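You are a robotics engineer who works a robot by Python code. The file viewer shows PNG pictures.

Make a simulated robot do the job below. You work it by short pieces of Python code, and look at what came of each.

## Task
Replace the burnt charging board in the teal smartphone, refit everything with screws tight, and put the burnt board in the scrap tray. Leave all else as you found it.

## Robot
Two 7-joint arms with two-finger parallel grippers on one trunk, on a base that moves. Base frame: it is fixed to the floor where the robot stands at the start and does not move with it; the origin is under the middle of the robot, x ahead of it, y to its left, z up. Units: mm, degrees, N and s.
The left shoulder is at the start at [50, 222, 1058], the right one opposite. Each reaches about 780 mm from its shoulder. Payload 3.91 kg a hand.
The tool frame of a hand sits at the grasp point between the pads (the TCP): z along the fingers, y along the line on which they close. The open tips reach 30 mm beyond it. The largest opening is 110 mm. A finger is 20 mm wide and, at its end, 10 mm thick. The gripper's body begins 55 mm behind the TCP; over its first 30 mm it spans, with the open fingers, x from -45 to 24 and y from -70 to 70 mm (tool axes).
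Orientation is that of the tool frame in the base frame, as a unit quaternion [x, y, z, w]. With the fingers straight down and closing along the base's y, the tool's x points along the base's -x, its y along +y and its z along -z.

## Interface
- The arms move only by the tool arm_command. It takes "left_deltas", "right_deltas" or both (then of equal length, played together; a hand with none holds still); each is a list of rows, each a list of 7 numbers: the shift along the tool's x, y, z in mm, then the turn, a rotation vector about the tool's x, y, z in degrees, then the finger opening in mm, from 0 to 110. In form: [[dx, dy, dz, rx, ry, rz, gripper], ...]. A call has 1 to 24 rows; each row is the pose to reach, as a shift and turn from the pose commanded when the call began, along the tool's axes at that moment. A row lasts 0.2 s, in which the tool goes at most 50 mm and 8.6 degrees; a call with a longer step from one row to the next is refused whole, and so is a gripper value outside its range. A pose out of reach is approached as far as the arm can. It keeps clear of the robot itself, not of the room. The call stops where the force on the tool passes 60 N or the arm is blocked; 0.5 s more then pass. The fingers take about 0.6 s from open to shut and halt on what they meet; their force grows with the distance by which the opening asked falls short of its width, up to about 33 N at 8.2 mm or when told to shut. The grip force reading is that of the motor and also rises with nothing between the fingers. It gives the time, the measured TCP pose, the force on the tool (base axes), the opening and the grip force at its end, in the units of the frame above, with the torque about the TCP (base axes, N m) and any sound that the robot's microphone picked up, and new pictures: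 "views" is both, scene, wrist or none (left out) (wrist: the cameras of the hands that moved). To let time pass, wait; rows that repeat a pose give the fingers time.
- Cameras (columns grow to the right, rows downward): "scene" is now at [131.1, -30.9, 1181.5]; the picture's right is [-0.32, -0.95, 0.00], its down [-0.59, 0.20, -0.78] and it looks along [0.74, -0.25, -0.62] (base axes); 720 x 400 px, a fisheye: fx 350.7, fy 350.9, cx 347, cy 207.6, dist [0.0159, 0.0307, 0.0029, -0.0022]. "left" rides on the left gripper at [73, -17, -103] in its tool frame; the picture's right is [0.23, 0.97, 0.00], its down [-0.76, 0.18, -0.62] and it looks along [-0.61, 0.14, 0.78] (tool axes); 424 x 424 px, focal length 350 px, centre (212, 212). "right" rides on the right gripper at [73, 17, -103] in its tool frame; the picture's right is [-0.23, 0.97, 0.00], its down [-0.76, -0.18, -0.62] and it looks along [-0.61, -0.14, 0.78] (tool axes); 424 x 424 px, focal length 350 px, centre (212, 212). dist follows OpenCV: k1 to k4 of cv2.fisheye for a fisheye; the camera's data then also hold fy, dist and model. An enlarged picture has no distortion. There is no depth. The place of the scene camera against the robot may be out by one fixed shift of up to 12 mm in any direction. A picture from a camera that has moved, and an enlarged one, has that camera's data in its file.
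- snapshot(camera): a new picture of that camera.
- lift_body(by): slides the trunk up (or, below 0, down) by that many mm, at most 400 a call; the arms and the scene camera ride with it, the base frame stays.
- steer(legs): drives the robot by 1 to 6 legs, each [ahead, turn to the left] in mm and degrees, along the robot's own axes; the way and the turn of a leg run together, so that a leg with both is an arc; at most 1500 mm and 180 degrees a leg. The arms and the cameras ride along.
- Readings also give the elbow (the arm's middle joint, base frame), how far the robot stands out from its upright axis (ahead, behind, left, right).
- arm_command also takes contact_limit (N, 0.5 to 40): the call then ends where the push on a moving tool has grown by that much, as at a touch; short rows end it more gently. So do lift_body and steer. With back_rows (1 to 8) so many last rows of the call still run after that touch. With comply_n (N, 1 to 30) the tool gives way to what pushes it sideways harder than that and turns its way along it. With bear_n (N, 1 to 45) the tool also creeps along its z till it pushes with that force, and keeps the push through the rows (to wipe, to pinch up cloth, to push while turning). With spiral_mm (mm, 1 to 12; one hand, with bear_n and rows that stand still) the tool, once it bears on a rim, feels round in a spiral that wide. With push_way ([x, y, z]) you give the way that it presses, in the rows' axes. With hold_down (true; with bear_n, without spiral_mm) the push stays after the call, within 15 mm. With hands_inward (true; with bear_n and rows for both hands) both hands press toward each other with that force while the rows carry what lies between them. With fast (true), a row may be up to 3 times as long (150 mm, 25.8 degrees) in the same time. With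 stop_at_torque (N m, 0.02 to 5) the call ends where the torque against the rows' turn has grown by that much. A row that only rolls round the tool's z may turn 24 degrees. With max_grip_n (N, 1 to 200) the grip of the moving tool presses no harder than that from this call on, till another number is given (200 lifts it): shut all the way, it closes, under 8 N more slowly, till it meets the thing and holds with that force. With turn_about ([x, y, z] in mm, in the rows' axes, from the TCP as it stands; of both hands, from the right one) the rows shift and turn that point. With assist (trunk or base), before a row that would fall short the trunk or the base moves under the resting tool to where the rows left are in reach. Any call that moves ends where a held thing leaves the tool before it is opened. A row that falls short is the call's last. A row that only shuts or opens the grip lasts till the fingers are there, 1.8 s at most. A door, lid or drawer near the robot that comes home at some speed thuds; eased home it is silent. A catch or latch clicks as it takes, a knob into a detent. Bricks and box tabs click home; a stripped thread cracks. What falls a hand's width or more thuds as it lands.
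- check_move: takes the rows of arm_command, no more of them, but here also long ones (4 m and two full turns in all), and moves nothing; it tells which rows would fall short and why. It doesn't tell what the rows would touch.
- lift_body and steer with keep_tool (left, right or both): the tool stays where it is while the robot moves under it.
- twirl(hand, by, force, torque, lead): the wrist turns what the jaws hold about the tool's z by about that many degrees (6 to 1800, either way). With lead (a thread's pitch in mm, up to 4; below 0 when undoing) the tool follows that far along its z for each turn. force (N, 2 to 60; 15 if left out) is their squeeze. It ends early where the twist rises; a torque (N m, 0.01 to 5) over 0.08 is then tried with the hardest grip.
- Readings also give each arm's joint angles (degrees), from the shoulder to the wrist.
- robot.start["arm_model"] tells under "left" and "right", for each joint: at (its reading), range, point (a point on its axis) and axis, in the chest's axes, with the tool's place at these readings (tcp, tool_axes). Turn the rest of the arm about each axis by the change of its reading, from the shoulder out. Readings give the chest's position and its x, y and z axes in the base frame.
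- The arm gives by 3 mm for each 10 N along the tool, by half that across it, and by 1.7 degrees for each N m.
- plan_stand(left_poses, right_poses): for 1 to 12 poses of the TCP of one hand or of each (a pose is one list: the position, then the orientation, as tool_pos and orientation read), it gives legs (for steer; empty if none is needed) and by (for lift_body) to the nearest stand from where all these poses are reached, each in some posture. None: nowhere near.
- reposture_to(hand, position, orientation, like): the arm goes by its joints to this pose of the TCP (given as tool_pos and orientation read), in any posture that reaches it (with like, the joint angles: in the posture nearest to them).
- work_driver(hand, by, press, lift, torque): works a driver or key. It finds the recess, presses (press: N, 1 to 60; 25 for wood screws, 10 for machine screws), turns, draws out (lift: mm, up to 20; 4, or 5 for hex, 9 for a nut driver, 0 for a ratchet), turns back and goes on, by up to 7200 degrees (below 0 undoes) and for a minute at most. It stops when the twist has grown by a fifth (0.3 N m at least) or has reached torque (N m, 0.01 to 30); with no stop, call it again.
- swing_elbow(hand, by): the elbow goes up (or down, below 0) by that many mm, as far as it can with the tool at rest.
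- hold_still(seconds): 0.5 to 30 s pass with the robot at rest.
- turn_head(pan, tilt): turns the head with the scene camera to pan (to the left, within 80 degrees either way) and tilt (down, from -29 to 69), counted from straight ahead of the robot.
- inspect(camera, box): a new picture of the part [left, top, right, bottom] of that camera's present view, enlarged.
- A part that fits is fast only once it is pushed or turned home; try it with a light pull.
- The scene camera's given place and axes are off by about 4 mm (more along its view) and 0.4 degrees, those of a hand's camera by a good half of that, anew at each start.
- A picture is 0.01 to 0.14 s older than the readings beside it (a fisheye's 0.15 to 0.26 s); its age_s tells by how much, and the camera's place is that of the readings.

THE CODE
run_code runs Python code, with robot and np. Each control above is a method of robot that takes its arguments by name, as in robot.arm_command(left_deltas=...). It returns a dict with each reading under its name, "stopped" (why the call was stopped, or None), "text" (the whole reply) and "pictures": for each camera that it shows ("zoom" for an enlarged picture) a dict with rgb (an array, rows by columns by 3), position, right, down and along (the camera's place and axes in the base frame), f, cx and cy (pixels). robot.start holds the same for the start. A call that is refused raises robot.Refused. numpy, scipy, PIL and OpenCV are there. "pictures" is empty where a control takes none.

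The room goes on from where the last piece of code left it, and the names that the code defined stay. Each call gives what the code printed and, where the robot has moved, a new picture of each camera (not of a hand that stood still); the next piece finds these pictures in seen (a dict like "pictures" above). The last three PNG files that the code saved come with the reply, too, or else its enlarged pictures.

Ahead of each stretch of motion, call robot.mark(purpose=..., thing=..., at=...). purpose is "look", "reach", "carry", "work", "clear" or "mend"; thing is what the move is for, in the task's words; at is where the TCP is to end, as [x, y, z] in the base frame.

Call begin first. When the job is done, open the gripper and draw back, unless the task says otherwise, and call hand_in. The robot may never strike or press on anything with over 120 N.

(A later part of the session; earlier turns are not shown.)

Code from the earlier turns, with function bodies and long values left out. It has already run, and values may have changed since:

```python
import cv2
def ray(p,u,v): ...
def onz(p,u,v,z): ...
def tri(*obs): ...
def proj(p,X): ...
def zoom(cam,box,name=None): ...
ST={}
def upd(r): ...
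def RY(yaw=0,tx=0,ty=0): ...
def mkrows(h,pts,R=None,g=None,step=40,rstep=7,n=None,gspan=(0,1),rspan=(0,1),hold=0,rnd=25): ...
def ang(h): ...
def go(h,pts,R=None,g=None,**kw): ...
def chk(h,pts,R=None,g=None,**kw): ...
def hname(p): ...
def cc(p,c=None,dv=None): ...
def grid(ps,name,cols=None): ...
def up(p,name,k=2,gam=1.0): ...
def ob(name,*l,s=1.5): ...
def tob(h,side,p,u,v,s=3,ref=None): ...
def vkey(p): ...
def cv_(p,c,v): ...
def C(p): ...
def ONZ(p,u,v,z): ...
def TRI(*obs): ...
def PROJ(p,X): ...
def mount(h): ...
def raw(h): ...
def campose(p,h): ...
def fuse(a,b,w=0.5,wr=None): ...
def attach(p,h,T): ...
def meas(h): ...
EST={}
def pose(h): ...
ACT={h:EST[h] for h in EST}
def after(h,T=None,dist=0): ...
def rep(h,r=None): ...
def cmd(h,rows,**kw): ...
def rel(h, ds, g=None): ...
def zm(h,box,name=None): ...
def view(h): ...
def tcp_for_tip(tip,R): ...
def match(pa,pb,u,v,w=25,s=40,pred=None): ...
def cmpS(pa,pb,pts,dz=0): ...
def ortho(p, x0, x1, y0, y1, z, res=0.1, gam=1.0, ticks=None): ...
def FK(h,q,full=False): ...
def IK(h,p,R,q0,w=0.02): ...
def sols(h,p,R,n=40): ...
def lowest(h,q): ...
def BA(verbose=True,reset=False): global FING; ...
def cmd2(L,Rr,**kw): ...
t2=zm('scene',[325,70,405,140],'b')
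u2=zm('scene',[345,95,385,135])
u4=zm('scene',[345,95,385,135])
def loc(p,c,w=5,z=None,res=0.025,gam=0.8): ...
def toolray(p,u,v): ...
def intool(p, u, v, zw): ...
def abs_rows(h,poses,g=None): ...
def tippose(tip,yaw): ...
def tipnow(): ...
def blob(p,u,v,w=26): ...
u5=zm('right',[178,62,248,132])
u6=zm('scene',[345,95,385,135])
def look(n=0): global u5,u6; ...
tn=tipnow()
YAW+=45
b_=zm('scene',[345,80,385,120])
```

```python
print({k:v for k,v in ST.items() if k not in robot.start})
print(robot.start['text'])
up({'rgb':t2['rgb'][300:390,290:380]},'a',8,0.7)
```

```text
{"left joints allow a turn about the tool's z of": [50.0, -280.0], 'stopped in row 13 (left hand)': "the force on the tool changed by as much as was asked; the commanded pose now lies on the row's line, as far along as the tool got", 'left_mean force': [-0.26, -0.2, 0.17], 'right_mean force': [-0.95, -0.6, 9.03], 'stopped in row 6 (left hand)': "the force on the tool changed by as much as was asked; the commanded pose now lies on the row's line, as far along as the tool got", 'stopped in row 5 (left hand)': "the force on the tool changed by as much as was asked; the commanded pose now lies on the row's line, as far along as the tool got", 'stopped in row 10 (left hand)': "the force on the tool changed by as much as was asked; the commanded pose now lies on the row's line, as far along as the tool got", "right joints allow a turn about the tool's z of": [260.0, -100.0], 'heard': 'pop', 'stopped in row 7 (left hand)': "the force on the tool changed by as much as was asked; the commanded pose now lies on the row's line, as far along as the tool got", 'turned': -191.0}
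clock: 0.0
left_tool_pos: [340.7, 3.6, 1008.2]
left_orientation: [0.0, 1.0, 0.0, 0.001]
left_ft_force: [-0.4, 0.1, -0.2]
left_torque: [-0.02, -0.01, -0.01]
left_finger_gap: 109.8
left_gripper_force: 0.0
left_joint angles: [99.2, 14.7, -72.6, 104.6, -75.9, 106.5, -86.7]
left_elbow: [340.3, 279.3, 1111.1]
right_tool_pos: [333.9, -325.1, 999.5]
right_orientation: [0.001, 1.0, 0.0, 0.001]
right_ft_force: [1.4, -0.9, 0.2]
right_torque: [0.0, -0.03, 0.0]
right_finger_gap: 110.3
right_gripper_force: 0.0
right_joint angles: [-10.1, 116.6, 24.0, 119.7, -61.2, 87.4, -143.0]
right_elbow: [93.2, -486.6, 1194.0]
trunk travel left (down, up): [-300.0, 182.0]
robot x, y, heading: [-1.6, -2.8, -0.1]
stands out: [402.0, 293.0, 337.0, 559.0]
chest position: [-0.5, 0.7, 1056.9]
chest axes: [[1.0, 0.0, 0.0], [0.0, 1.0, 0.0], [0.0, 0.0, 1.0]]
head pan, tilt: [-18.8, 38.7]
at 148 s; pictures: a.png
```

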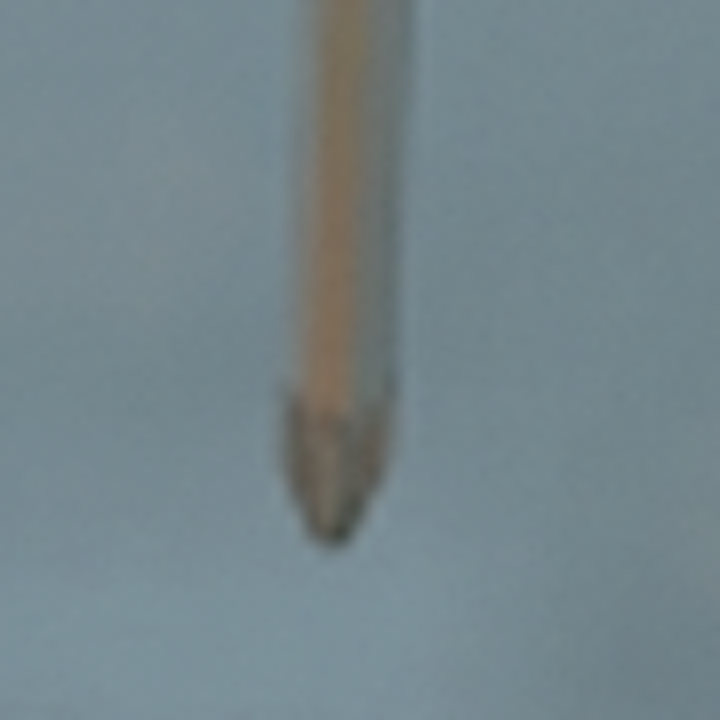

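```python
aim=np.array([681.15,-196.9,847.3])
tn=tipnow()
r=cmd('right',abs_rows('right',[tippose([tn[0],tn[1],aim[2]+1.5],YAW)]+[tippose(aim+[0,0,3.5],y) for y in np.linspace(YAW,-179,7)[1:]]));YAW=-179
look()
```

```text
Traceback (most recent call last):
  File "code75", line 4, in <module>
    r=cmd('right',abs_rows('right',[tippose([tn[0],tn[1],aim[2]+1.5],YAW)]+[tippose(aim+[0,0,3.5],y) for y in np.linspace(YAW,-179,7)[1:]]));YAW=-179
  File "code23", line 27, in cmd
    r=upd(robot.arm_command(**{h+'_deltas':rows},**kw)); GR[h]=rows[-1][6]; rep(h,r)
          ~~~~~~~~~~~~~~~~~^^^^^^^^^^^^^^^^^^^^^^^^^^^
Refused: row 2 steps farther than a row can; nothing moved
at 148 s; pictures: scene
```

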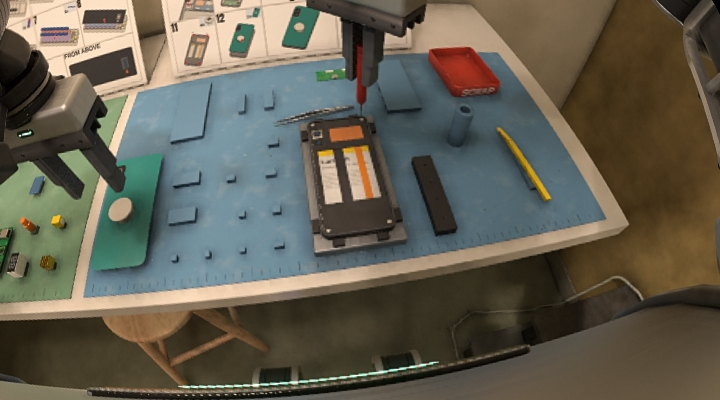

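```python
r=cmd('right',abs_rows('right',[tippose([tn[0],tn[1],aim[2]+0.8],YAW),tippose(aim+[0,0,3.5],YAW-6)]+[tippose(aim+[0,0,3.5],y) for y in np.linspace(YAW-6,-179,7)[1:]]));YAW=-179
look();print(ST['right_joint angles'])
```

```text
right read [ 681.1 -195.9  943.3] [-178.97    0.11    0.  ] F [-0.5, 0.3, 0.2] T [0.01, 0.02, 0.05] gap 10.8 gf 32.9 t 150.5 stopped: None
   meas-cmd [-0.53  0.79 -0.41] est [ 681.88 -196.92  943.26] [-178.98    0.05    0.  ]
[113.7, 25.0, -105.3, 97.1, -69.2, 82.8, 66.0]
at 150 s; pictures: scene, right, a0.png
```

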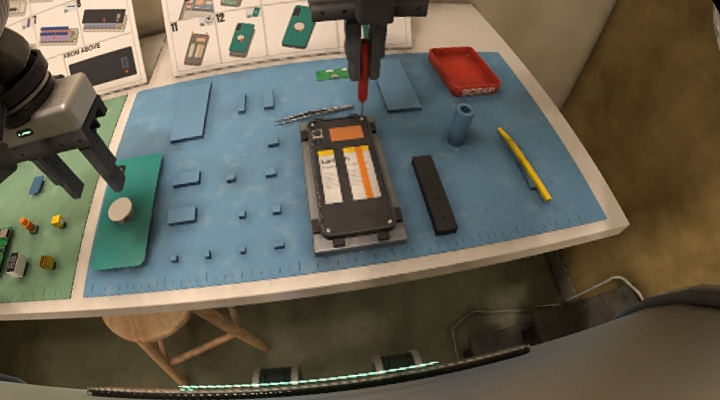

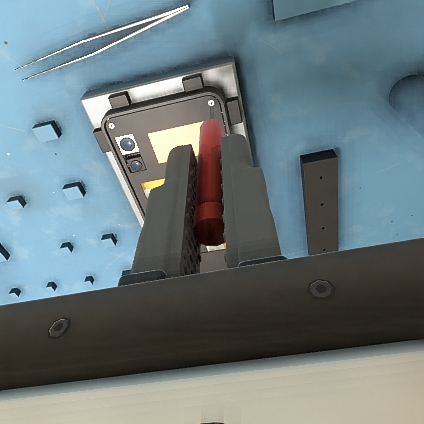

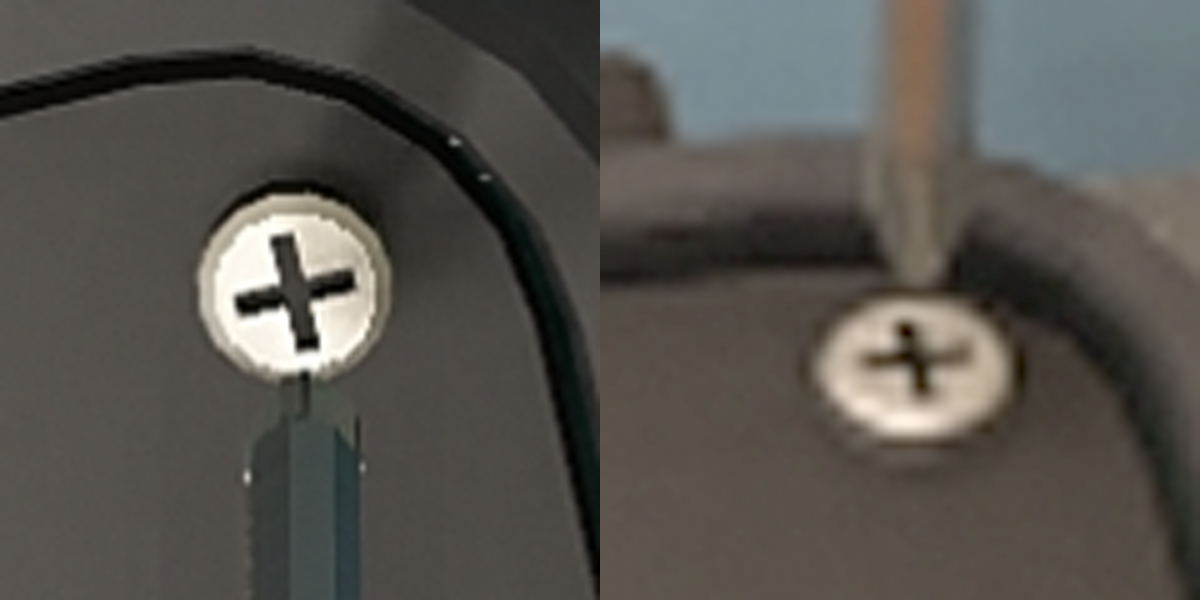

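```python
t0=ST['clock']
r=upd(robot.work_driver(hand='right',by=-135,press=10,lift=4))
rep('right',r);after('right');print(EST['right'][0],ST['right_joint angles'],ST['clock']-t0)
look()
```

```text
right read [ 681.6 -200.7  937. ] [24.71  0.06  0.25] F [0.1, 0.0, 0.0] T [0.01, 0.01, -0.02] gap 10.8 gf 32.8 t 217.0 stopped: None
   > turned: -61.0
[ 682.15 -200.76  937.09] [95.7, 26.8, -83.5, 97.3, -83.4, 98.4, -134.2] 66.5
at 217 s; pictures: scene, right, a0.png
```

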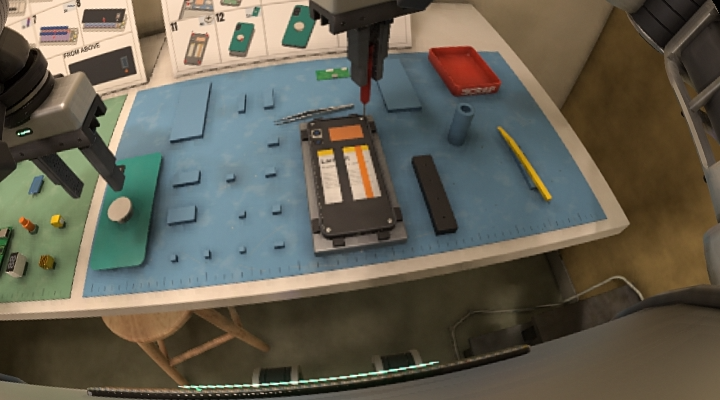

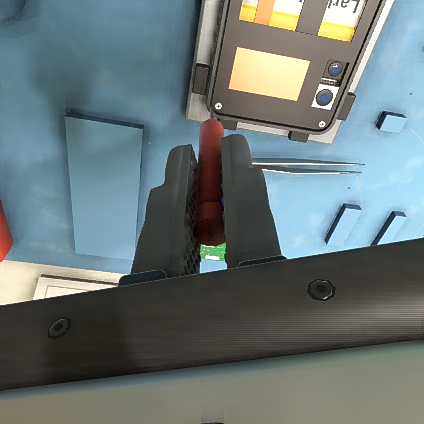

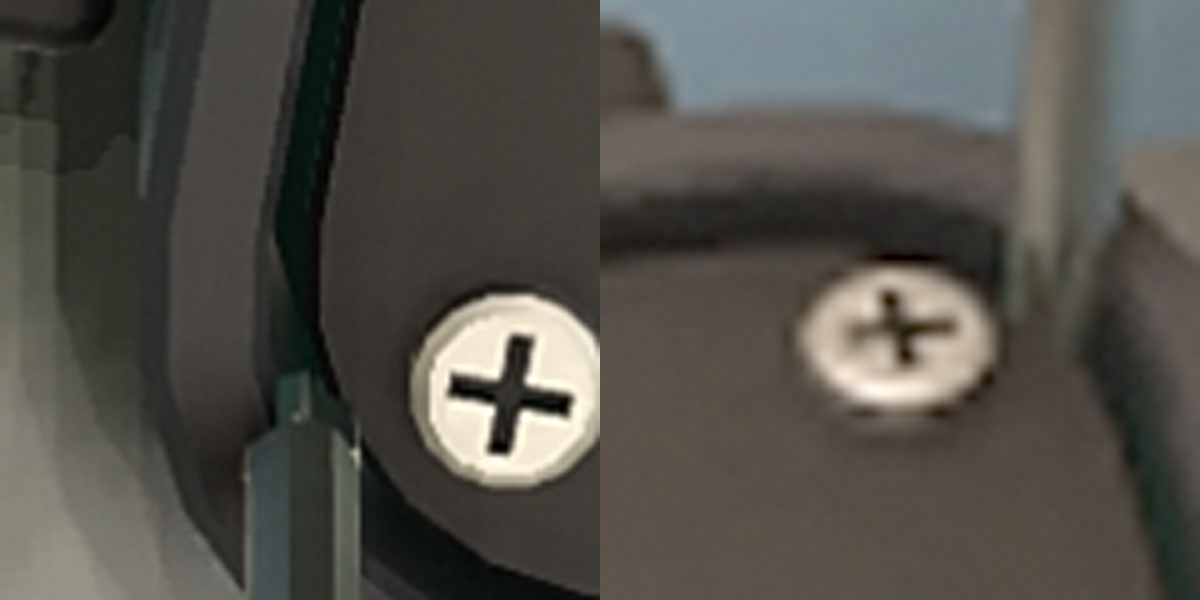

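```python
FREEZE={'left':False,'right':True}
_after=after
def after(h,T=None,dist=0):
    if T is not None and FREEZE[h] and dist<15:
        m=meas(h);EST[h]=T;F=np.linalg.norm(ST[h+'_ft_force']);ACT[h]=T if F<2 else m
        print('   meas-cmd',m[0]-T[0],'cmd',T[0]);return
    _after(h,T,dist)
YAW=ang('right')[0];tn=tipnow();print(tn,YAW)
o=ONZ(u5,143+300/5,190+378/5,842.3)-ONZ(u5,143+510/5,190+395/5,845.3);print('tip-screw',o)
aim=np.array([tn[0]-o[0],tn[1]-o[1],847.4]);print(aim)
robot.mark(purpose='mend',thing='far right screw',at=[681,-196.7,941])
r=cmd('right',abs_rows('right',[tippose([tn[0],tn[1],tn[2]+3],YAW),tippose([tn[0],tn[1],tn[2]+6],YAW-3),tippose(aim+[0,0,2.5],YAW-9),tippose(aim+[0,0,1.2],YAW-17)]+[tippose(aim+[0,0,1.2],y) for y in np.linspace(YAW-17,-83,6)[1:]]));YAW=-83
look()
```

```text
[ 682.62 -200.59  844.48] 24.737678009258676
tip-screw [ 1.61 -3.73 -3.  ]
[ 681.01 -196.85  847.4 ]
right read [ 680.9 -196.5  941.3] [-82.87  -0.09   0.08] F [-0.2, 0.0, -0.3] T [0.0, 0.0, 0.01] gap 10.8 gf 32.8 t 219.3 stopped: None
   meas-cmd [-0.59 -1.16  0.56] cmd [ 681.2  -195.92  941.2 ]
at 219 s; pictures: scene, right, a0.png
```

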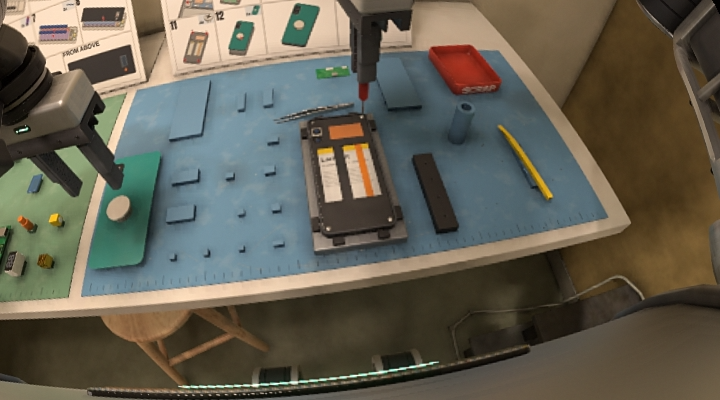

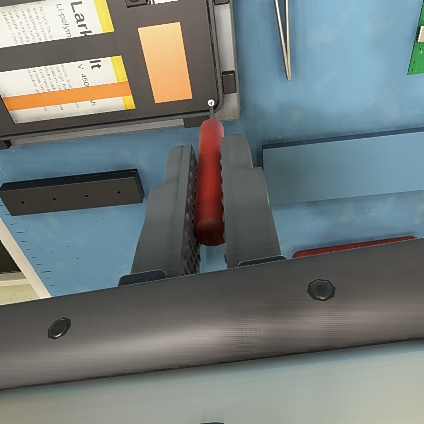

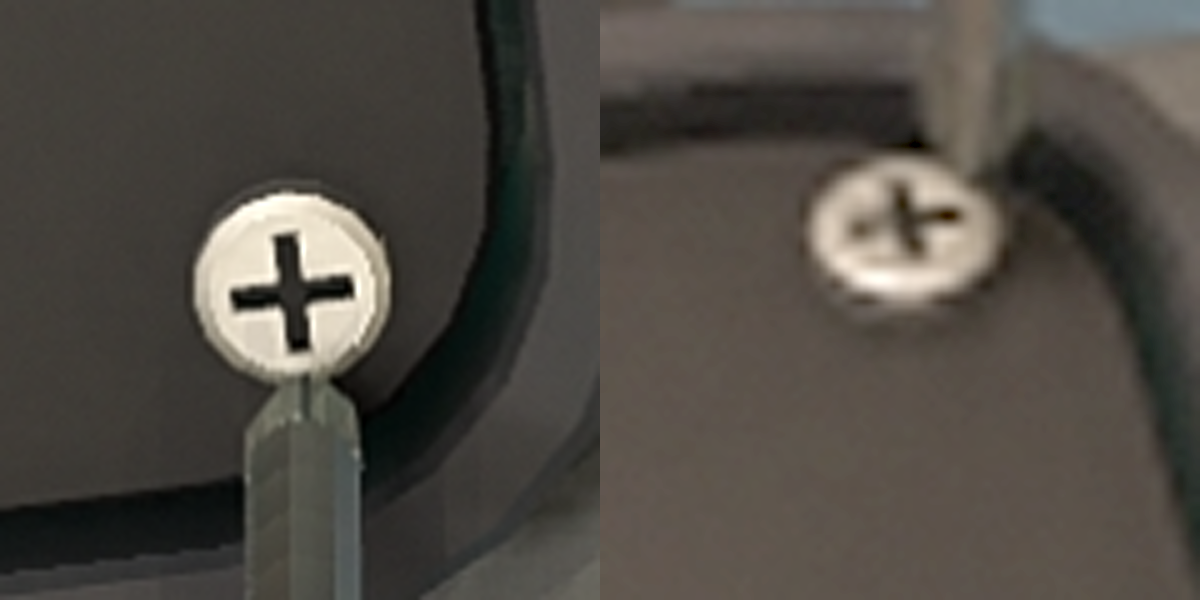

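```python
def off(hs,st,ss):
    # picture coordinates in the composite: hand screw, scene tip, scene screw
    H=lambda q:(143+q[0]/5,190+q[1]/5);S=lambda q:(SB[0]+(q[0]-600)/8,SB[1]+q[1]/8)
    a_,e1=TRI((u5,*H(TP)),(u6,*S(st)));b_,e2=TRI((u5,*H(hs)),(u6,*S(ss)));print('tip-screw',a_-b_,e1,e2);return a_-b_
TP=(302,386);SB=(295,350)
o=off((292,291),(972,178),(905,220))
r=cmd('right',rel('right',[[-o[0]*0.6,-o[1]*0.6,0],[-o[0],-o[1],-0.3],[-o[0],-o[1],-o[2]],[-o[0],-o[1],-o[2]-0.6],[-o[0],-o[1],-o[2]-0.6],[-o[0],-o[1],-o[2]-0.6]]))
look()
```

```text
tip-screw [ 0.02 -1.42  0.96] [0.41, 0.41] [0.5, 0.5]
right read [ 681.  -193.6  939.6] [-82.78  -0.08  -0.09] F [0.9, -0.1, 0.0] T [0.0, 0.01, 0.03] gap 10.8 gf 33.6 t 220.6 stopped: None
   > left_mean force: [0.23, -0.13, 0.03]
   > right_mean force: [-0.32, -0.37, -0.25]
   meas-cmd [0.16 0.39 0.51] cmd [ 681.18 -194.5   939.64]
at 221 s; pictures: scene, a0.png
```

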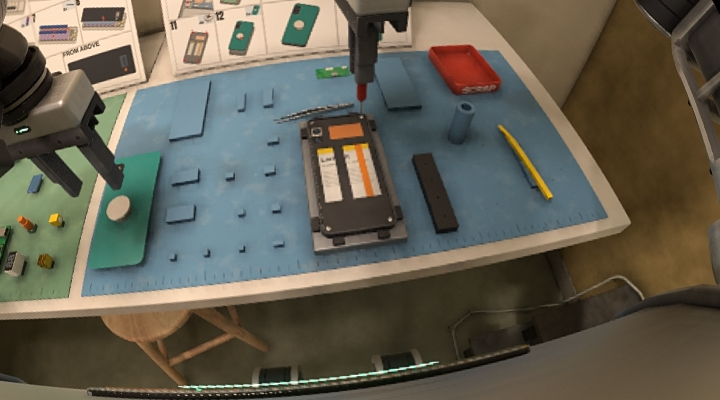

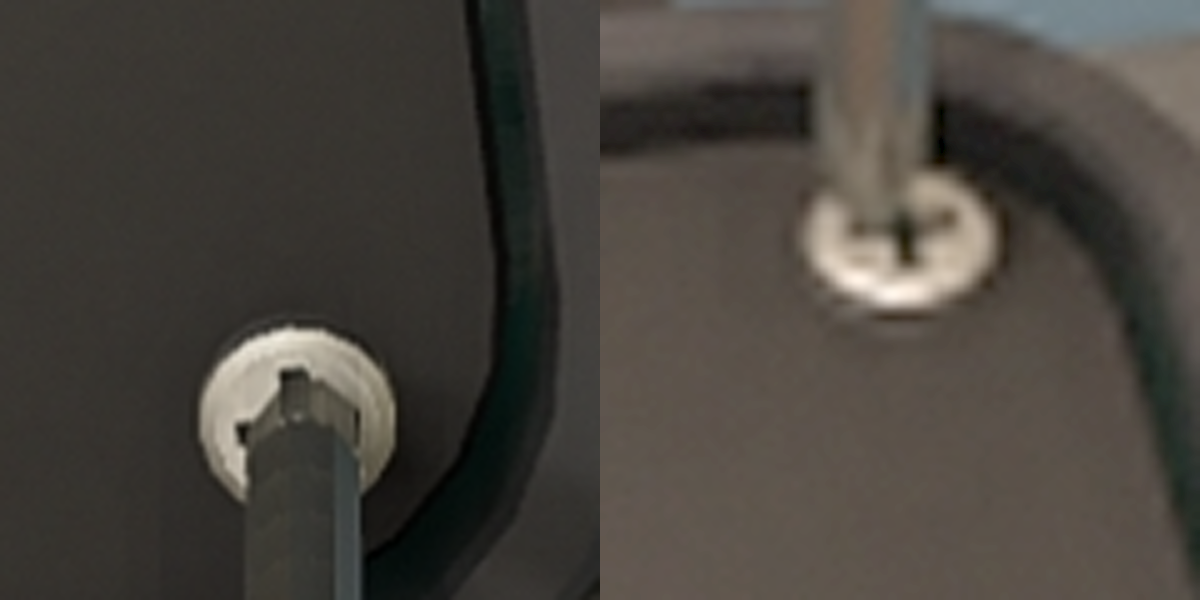

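```python
r=cmd('right',rel('right',[[0,-0.1,-0.6],[-0.1,-0.4,-0.9],[-0.2,-0.7,-0.9],[-0.25,-0.9,-0.9],[-0.25,-0.9,-0.9],[-0.25,-0.9,-0.9]]))
SB=(295,333)
def look(n=0):
    global u5,u6
    u5=zm('right',[178,62,248,132]);u6=zm('scene',SBOX)
    A=cv2.resize(u5['rgb'][190:310,143:263],None,fx=5,fy=5,interpolation=cv2.INTER_CUBIC);B=cv2.resize(u6['rgb'][SB[1]:SB[1]+75,SB[0]:SB[0]+75],None,fx=8,fy=8,interpolation=cv2.INTER_CUBIC)
    grid([A,(255*(B/255.)**0.6).astype(np.uint8)],'a%d'%n)
SBOX=[345,95,385,135]
look()
```

```text
right read [ 682.  -195.1  940. ] [-82.71   0.17  -0.15] F [0.1, 0.1, 2.7] T [0.1, -0.08, 0.03] gap 10.8 gf 33.4 t 221.9 stopped: None
   > left_mean force: [0.43, -0.31, 0.51]
   > right_mean force: [-0.18, 1.34, 2.5]
   meas-cmd [0.94 0.55 1.04] cmd [ 680.93 -195.4   938.74]
at 222 s; pictures: scene, a0.png
```

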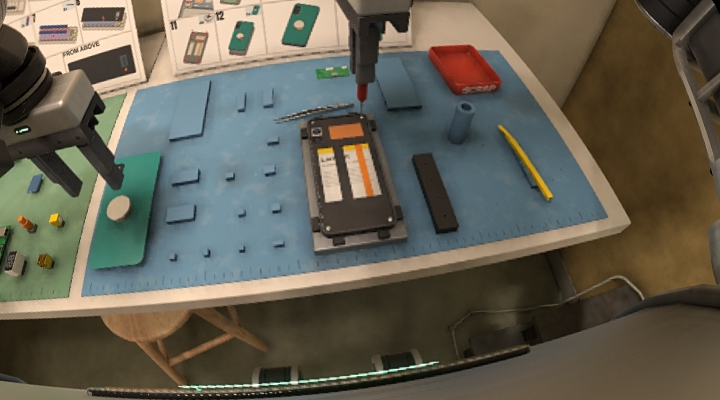

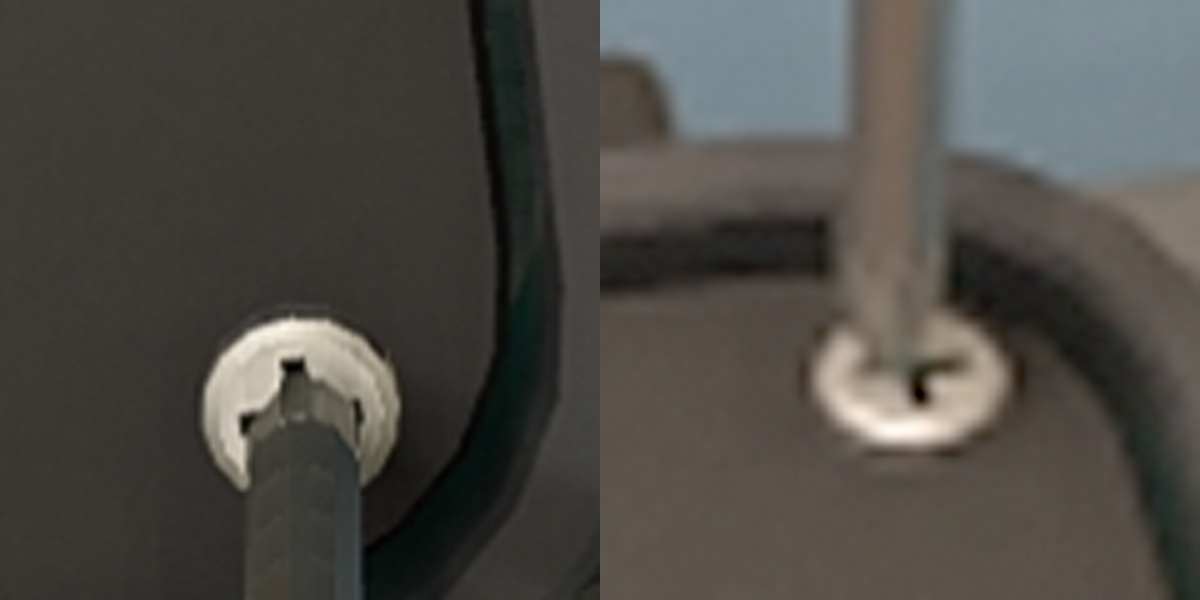

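```python
r=cmd('right',rel('right',[[0,-0.25,0],[0,-0.5,0],[0,-0.75,0],[0,-0.75,0],[0,-0.75,0],[0,-0.75,0]]))
look()
```

```text
right read [ 680.5 -194.7  941.1] [-82.71   0.17  -0.15] F [0.8, 1.3, 3.0] T [0.05, -0.03, -0.02] gap 10.8 gf 33.5 t 223.2 stopped: None
   > left_mean force: [-0.55, -0.1, -0.34]
   > right_mean force: [0.46, 0.74, 2.42]
   meas-cmd [-0.12  0.48  1.76] cmd [ 680.93 -196.15  938.74]
at 223 s; pictures: scene, a0.png
```

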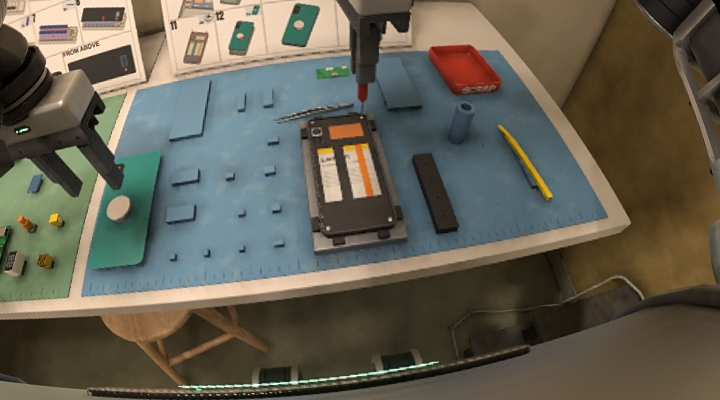

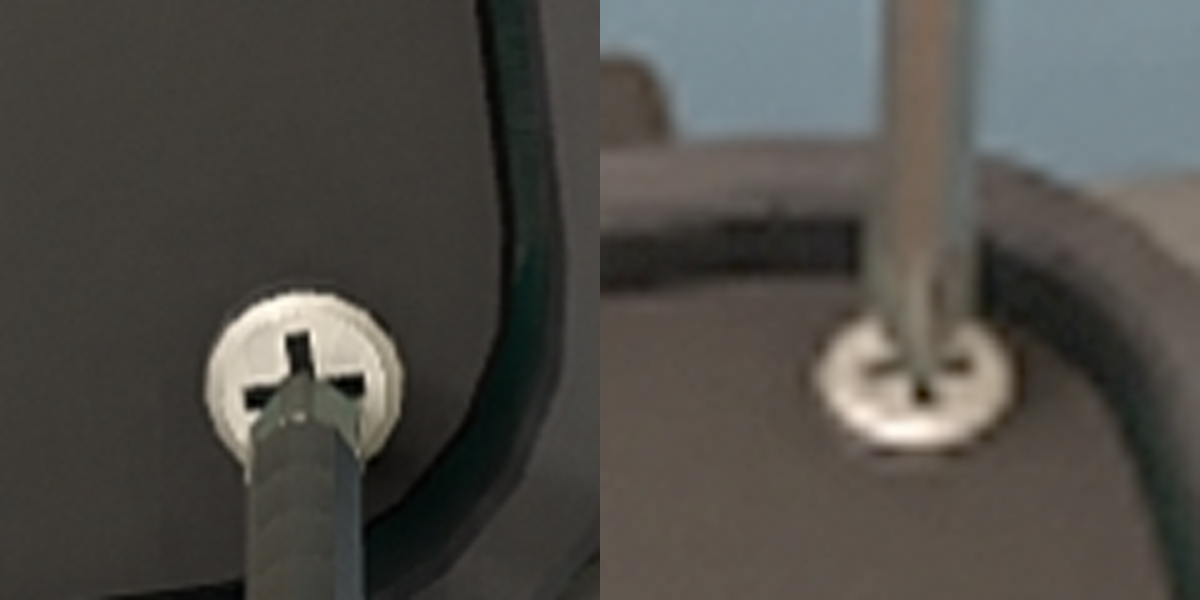

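```python
tn=tipnow()
r=cmd('right',abs_rows('right',[tippose(tn+np.array([-0.9,-0.4,-2.5])*s,YAW) for s in (0.35,0.7,1,1,1,1)]))
look(0)
tn=tipnow()
r=cmd('right',abs_rows('right',[tippose(tn,YAW+a_) for a_ in (3,7,11,15,20,25,25,25,25)]));YAW+=25
look(1)
```

```text
right read [ 679.7 -197.9  940.2] [-82.71   0.19  -0.47] F [1.1, 0.8, 5.9] T [0.08, -0.12, -0.04] gap 10.8 gf 33.5 t 224.5 stopped: None
   > left_mean force: [-0.03, 0.09, 0.02]
   > right_mean force: [1.52, 0.99, 6.07]
   meas-cmd [ 0.61 -0.38  3.45] cmd [ 680.03 -196.55  936.24]
right read [ 678.4 -197.1  940.5] [-58.15   0.14  -0.21] F [-0.1, -0.1, 5.8] T [-0.04, -0.05, 0.02] gap 10.8 gf 32.9 t 226.4 stopped: None
   > left_mean force: [-0.02, 0.83, 0.13]
   > right_mean force: [0.55, -0.16, 6.56]
   meas-cmd [-0.88 -1.1   4.5 ] cmd [ 679.62 -196.56  936.24]
at 226 s; pictures: scene, right, a0.png, a1.png
```

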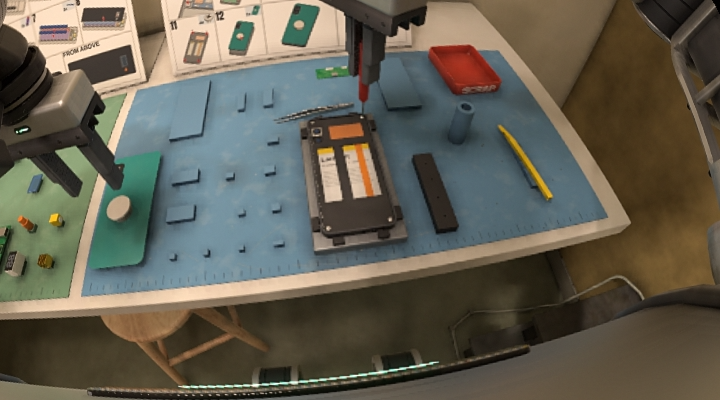

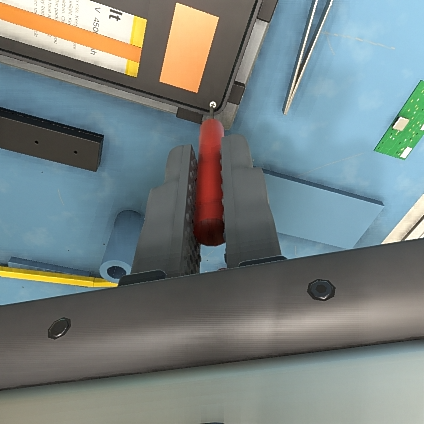

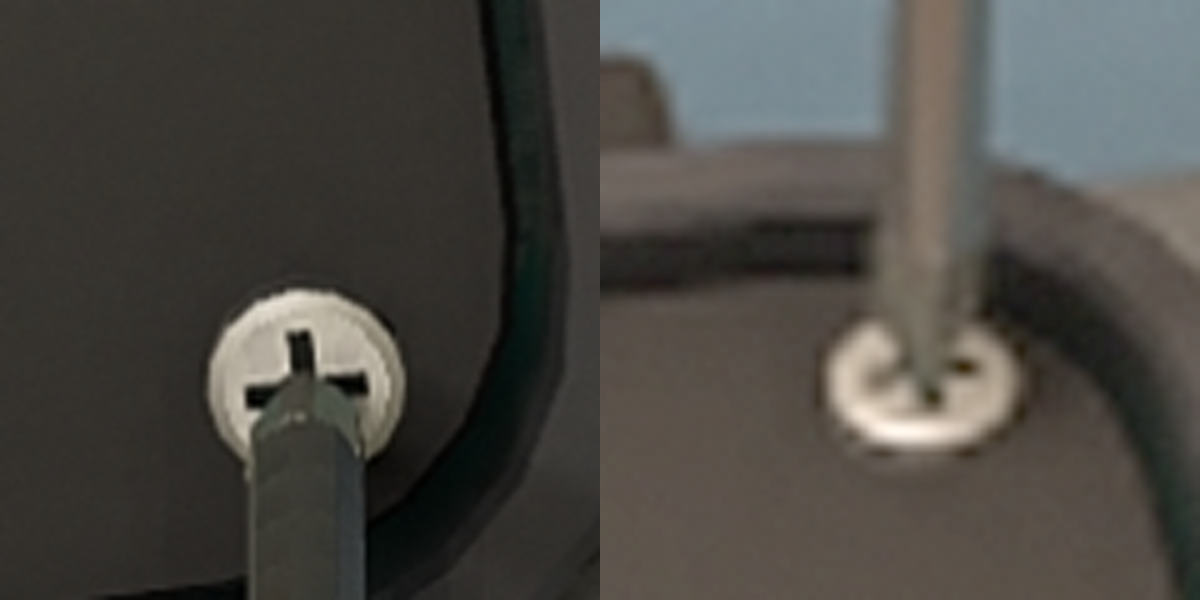

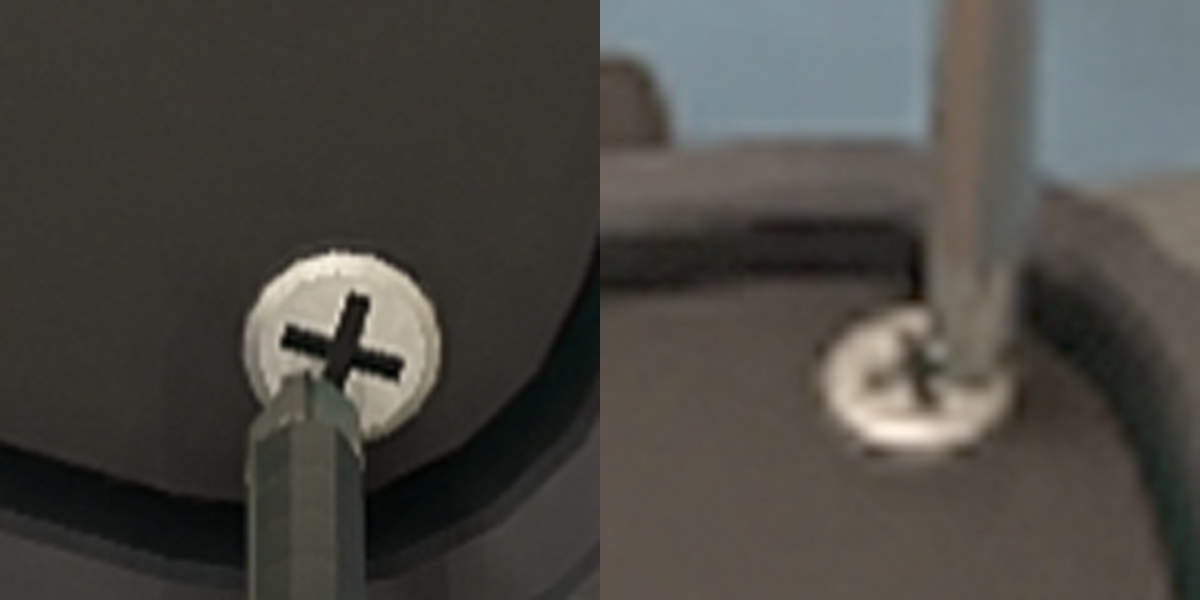

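```python
TIP=np.array([-0.9,0.1,92.6]);tn=tipnow()
seq=[((0.3,0.5,0),2),((0.6,0.9,0),6),((0.6,0.9,0),10),((0.3,0.6,-1.2),14),((0,0.3,-2.4),18),((-0.2,0.1,-3.4),22)]+[((-0.2,0.1,-3.4),a_) for a_ in (28,35,42,49,56,63,70,70,70,70)]
r=cmd('right',abs_rows('right',[tippose(tn+d,YAW+a_) for d,a_ in seq]));YAW+=70
look(0)
```

```text
right read [ 678.  -197.5  939.1] [11.82  0.16 -0.44] F [0.0, -0.1, 11.8] T [-0.06, 0.0, 0.01] gap 10.8 gf 32.8 t 229.7 stopped: None
   > left_mean force: [0.21, 0.0, 0.32]
   > right_mean force: [-0.17, -0.39, 12.28]
   meas-cmd [-0.46 -0.58  6.83] cmd [ 679.12 -197.45  932.84]
at 230 s; pictures: scene, right, a0.png
```

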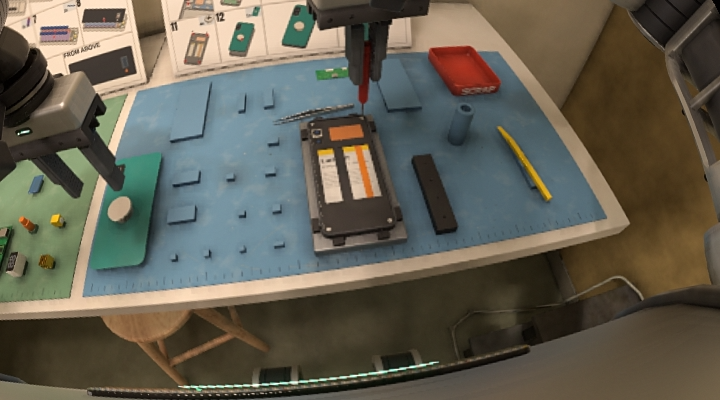

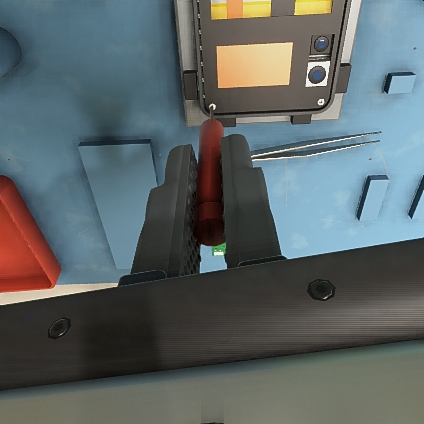

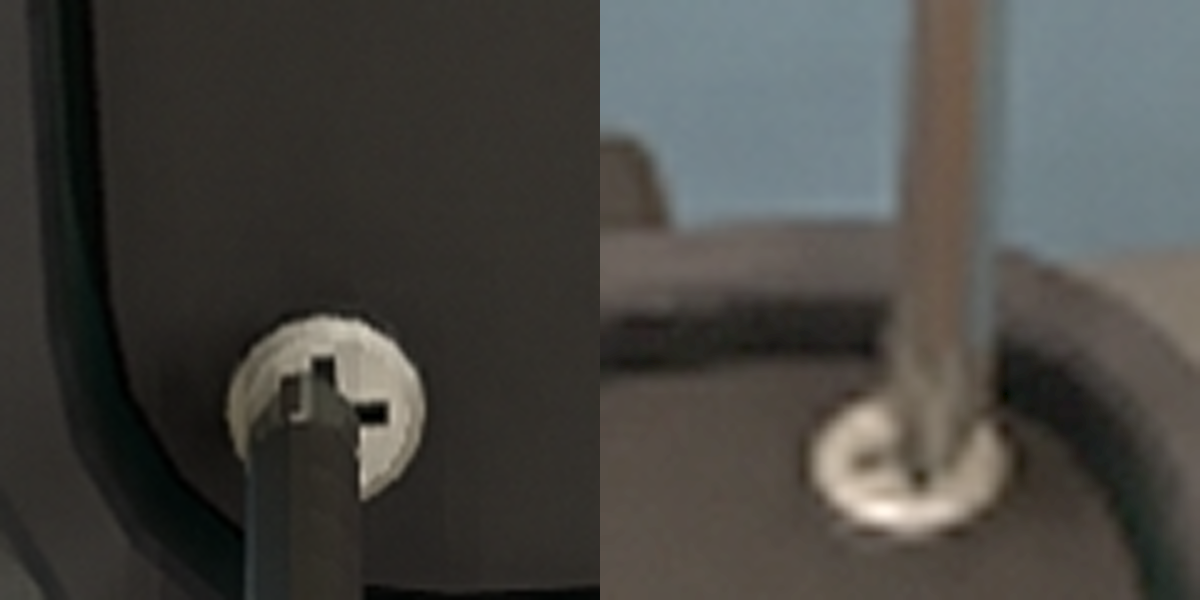

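```python
w1=zm('scene',[300,105,380,150])
ims=[]
for q in (t2,u2,u6):
    o_=ONZ(q,*match(u2,q,325,452,14,150 if q is t2 else 25,pred=PROJ(q,ONZ(u2,325,452,844.5)))[:2],844.5) if q is not t2 else ONZ(t2,321,544,844.5)
    print(o_)
    ims.append(ortho(q,o_[0]-2,o_[0]+22,o_[1]-10,o_[1]+6,844.5,0.04,0.6,2))
grid(ims,'a')
up(w1,'b',1,0.6)
```

```text
[ 670.36 -193.42  844.5 ]
[ 670.33 -193.37  844.5 ]
[ 670.32 -193.46  844.5 ]
at 230 s; pictures: a.png, b.png
```

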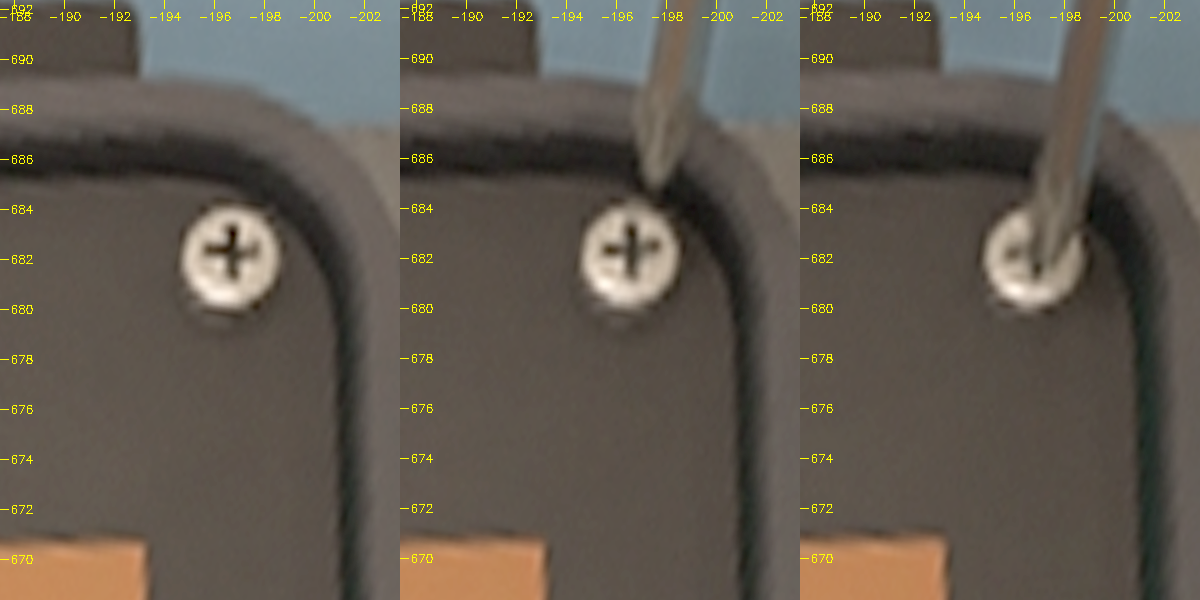

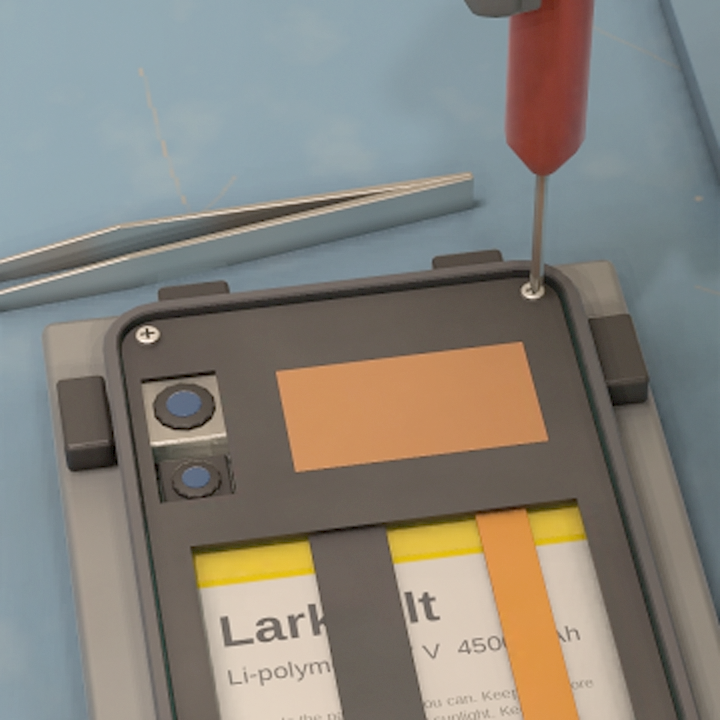

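```python
def hoff(h=0.0,p=None):
    # tip minus screw in the bench plane, with the tip h above the head
    p=zm('right',[178,62,248,132]) if p is None else p
    u,v,rr=blob(p,203,262,40)
    z=p['tcp'][2]-94.5
    return (onz(cc(p),203.4,267.2,z)-onz(cc(p),u,v,z-h))[:2],rr,p
def crop(p): return cv2.resize(p['rgb'][215:305,158:248],None,fx=3,fy=3,interpolation=cv2.INTER_CUBIC)
print(hoff()[:2],tipnow())
tn=tipnow();ZC=847.4
CEN=np.array([680.95,-195.8]);LOAD=np.array([-0.4,-1.2])
seq=[tippose([*(CEN+LOAD*0.5),ZC-3.5],YAW),tippose([*CEN,ZC],YAW),tippose([*CEN,ZC+1.5],YAW-6)]+[tippose([*CEN,ZC+1.5],y) for y in np.linspace(YAW-6,-270,14)[1:]]
r=cmd('right',abs_rows('right',seq));YAW=-270
o,rr,p=hoff(1.5);print(o,rr);CEN=CEN-o*0.8;ims=[crop(p)]
seq=[tippose([*CEN,ZC+0.5],YAW),tippose([*(CEN+LOAD*0.1),ZC-1.5],YAW),tippose([*(CEN+LOAD*0.5),ZC-3.5],YAW),tippose([*(CEN+LOAD*0.9),ZC-5.5],YAW+3),tippose([*(CEN+LOAD),ZC-6],YAW+10)]+[tippose([*(CEN+LOAD),ZC-6],YAW+a_) for a_ in(20,32,45)]
r=cmd('right',abs_rows('right',seq));YAW+=45
for k in range(3):
    o,rr,p=hoff();print('off',o,rr);ims.append(crop(p))
    if np.linalg.norm(o)>1.6 or not 17<rr<22: break
    CEN=CEN-o*0.8
    r=cmd('right',abs_rows('right',[tippose([*(CEN+LOAD),ZC-6],YAW+a_) for a_ in (6,18,32,46,60,72,80)]));YAW+=80
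o,rr,p=hoff();print('off',o,rr);ims.append(crop(p));grid(ims,'a')
```

```text
(array([-0.43, -0.43]), 19.23223876953125) [ 679.98 -197.17  840.24]
right read [ 680.7 -195.9  942.8] [90.16 -0.16 -0.  ] F [-0.3, 0.2, -0.4] T [0.01, -0.01, 0.01] gap 10.8 gf 32.3 t 233.3 stopped: None
   meas-cmd [-0.33  0.59  0.84] cmd [ 681.05 -196.7   941.5 ]
[0.07 1.18] 18.27577781677246
right read [ 681.8 -198.2  940.3] [134.97  -0.04  -0.11] F [0.0, -0.6, 9.7] T [-0.1, 0.0, -0.03] gap 10.8 gf 33.5 t 235.4 stopped: None
   meas-cmd [ 1.31 -0.27  6.15] cmd [ 681.2  -198.51  934.  ]
off [ 1.12 -0.04] 13.647443771362305
off [ 1.14 -0.08] 13.153046607971191
at 235 s; pictures: scene, right, a.png
```

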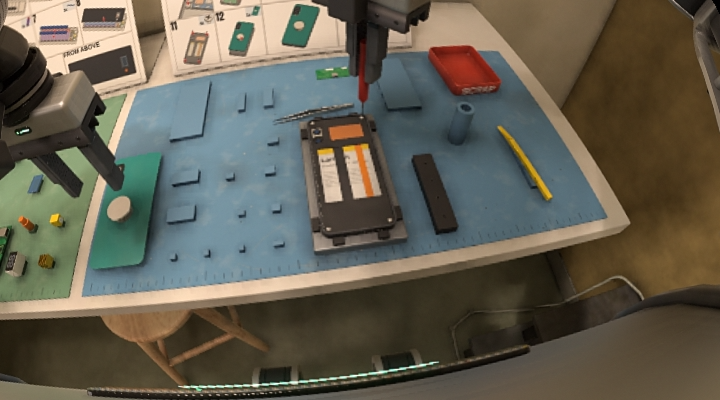

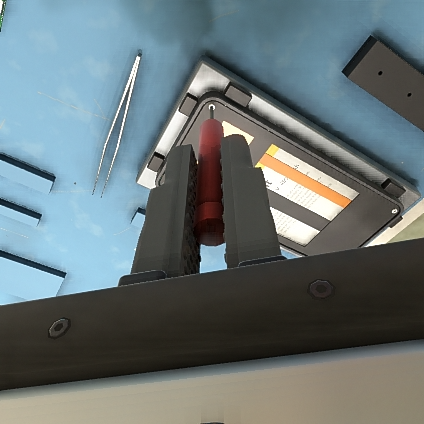

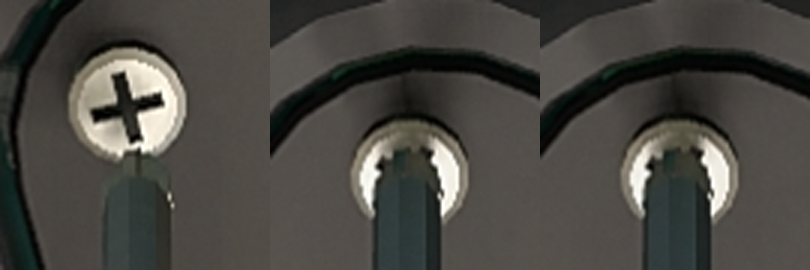

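```python
from scipy.ndimage import map_coordinates,gaussian_filter
def blob(p,u,v,w=30,r0=19.3):
    g=gaussian_filter(np.minimum(cv2.cvtColor(p['rgb'],cv2.COLOR_RGB2GRAY),170).astype(float),0.7)
    th=np.linspace(0,2*np.pi,60,endpoint=False);best=None
    for step,W in((1.5,w),(0.25,2)):
        U,V=np.meshgrid(u+np.arange(-W,W+.01,step),v+np.arange(-W,W+.01,step));U=U.ravel()[:,None];V=V.ravel()[:,None]
        xi=U+(r0-2)*np.cos(th);yi=V+(r0-2)*.98*np.sin(th);xo=U+(r0+2)*np.cos(th);yo=V+(r0+2)*.98*np.sin(th)
        m=~(((abs(xi-204)<14)&(yi>262))|((abs(xo-204)<14)&(yo>262)))
        d=np.clip(map_coordinates(g,[yi,xi],order=1)-map_coordinates(g,[yo,xo],order=1),-50,90)
        s=(d*m).sum(1)/np.maximum(m.sum(1),30);i=s.argmax();u,v=U[i,0],V[i,0]
    return u,v,s[i]
ims=[]
for k in range(3):
    o,rr,p=hoff();print('off',o,rr);ims.append(crop(p))
    if np.linalg.norm(o)>1.6 or rr<30: break
    CEN=CEN-o*0.8
    r=cmd('right',abs_rows('right',[tippose([*(CEN+LOAD),ZC-6],YAW+a_) for a_ in (6,18,32,46,60,72,80)]));YAW+=80
o,rr,p=hoff();print('off',o,rr);ims.append(crop(p));grid(ims,'a')
```

```text
off [ 0.41 -0.54] 73.53105006012393
right read [ 681.4 -196.6  939.6] [-144.98    0.32   -0.26] F [-0.2, 0.1, 9.8] T [-0.05, -0.08, 0.01] gap 10.8 gf 32.8 t 237.4 stopped: None
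   meas-cmd [ 0.45 -0.41  5.93] cmd [ 680.85 -196.91  934.  ]
off [-0.5  -0.79] 89.94362808276395
right read [ 680.5 -197.2  939.2] [-65.25   0.54  -0.21] F [0.0, 0.0, 8.9] T [0.05, 0.08, -0.06] gap 10.8 gf 33.0 t 239.2 stopped: None
   meas-cmd [ 0.65 -0.44  5.54] cmd [ 680.1  -196.11  934.  ]
off [ 0.16 -0.34] 90.0
right read [ 679.9 -196.6  940.7] [14.82  0.16 -0.33] F [-1.6, 0.2, 9.5] T [-0.04, 0.05, -0.01] gap 10.8 gf 32.8 t 241.1 stopped: None
   meas-cmd [0.1  0.42 6.58] cmd [ 679.61 -196.94  934.  ]
off [0.3 0.7] 88.0207035559641
at 241 s; pictures: scene, right, a.png
```

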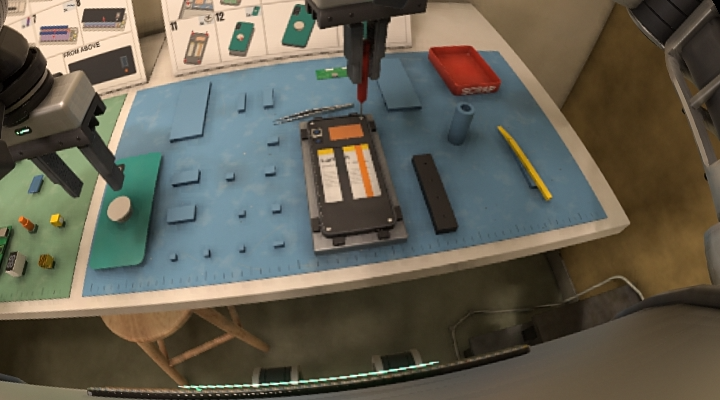

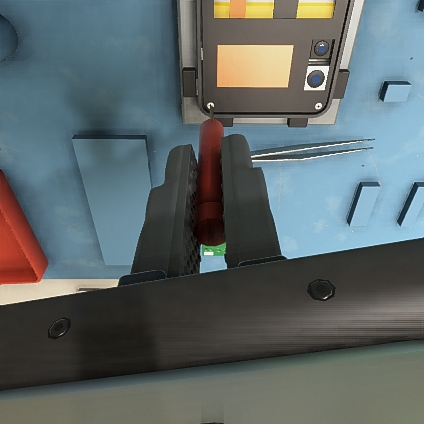

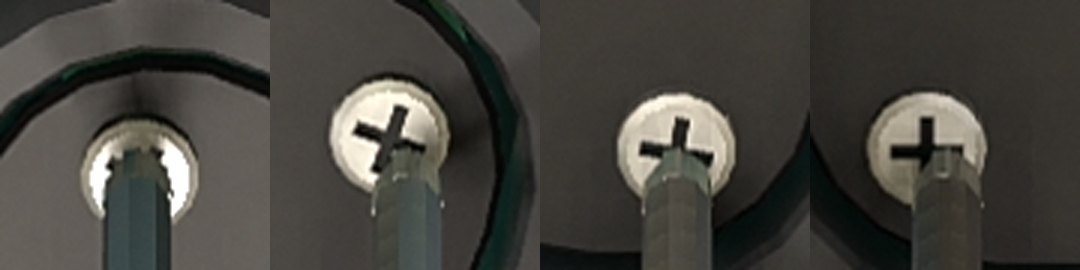

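```python
look(1)
def headimg(q,res=0.04):
    m=match(u2,q,325,452,14,25,pred=PROJ(q,ONZ(u2,325,452,844.5)));o_=ONZ(q,m[0],m[1],844.5);print(o_)
    return ortho(q,o_[0]-2,o_[0]+22,o_[1]-10,o_[1]+6,844.5,res,0.6,2)
grid([headimg(u2),headimg(u6)],'b')
```

```text
[ 670.33 -193.37  844.5 ]
[ 670.31 -193.14  844.5 ]
at 241 s; pictures: a1.png, b.png
```

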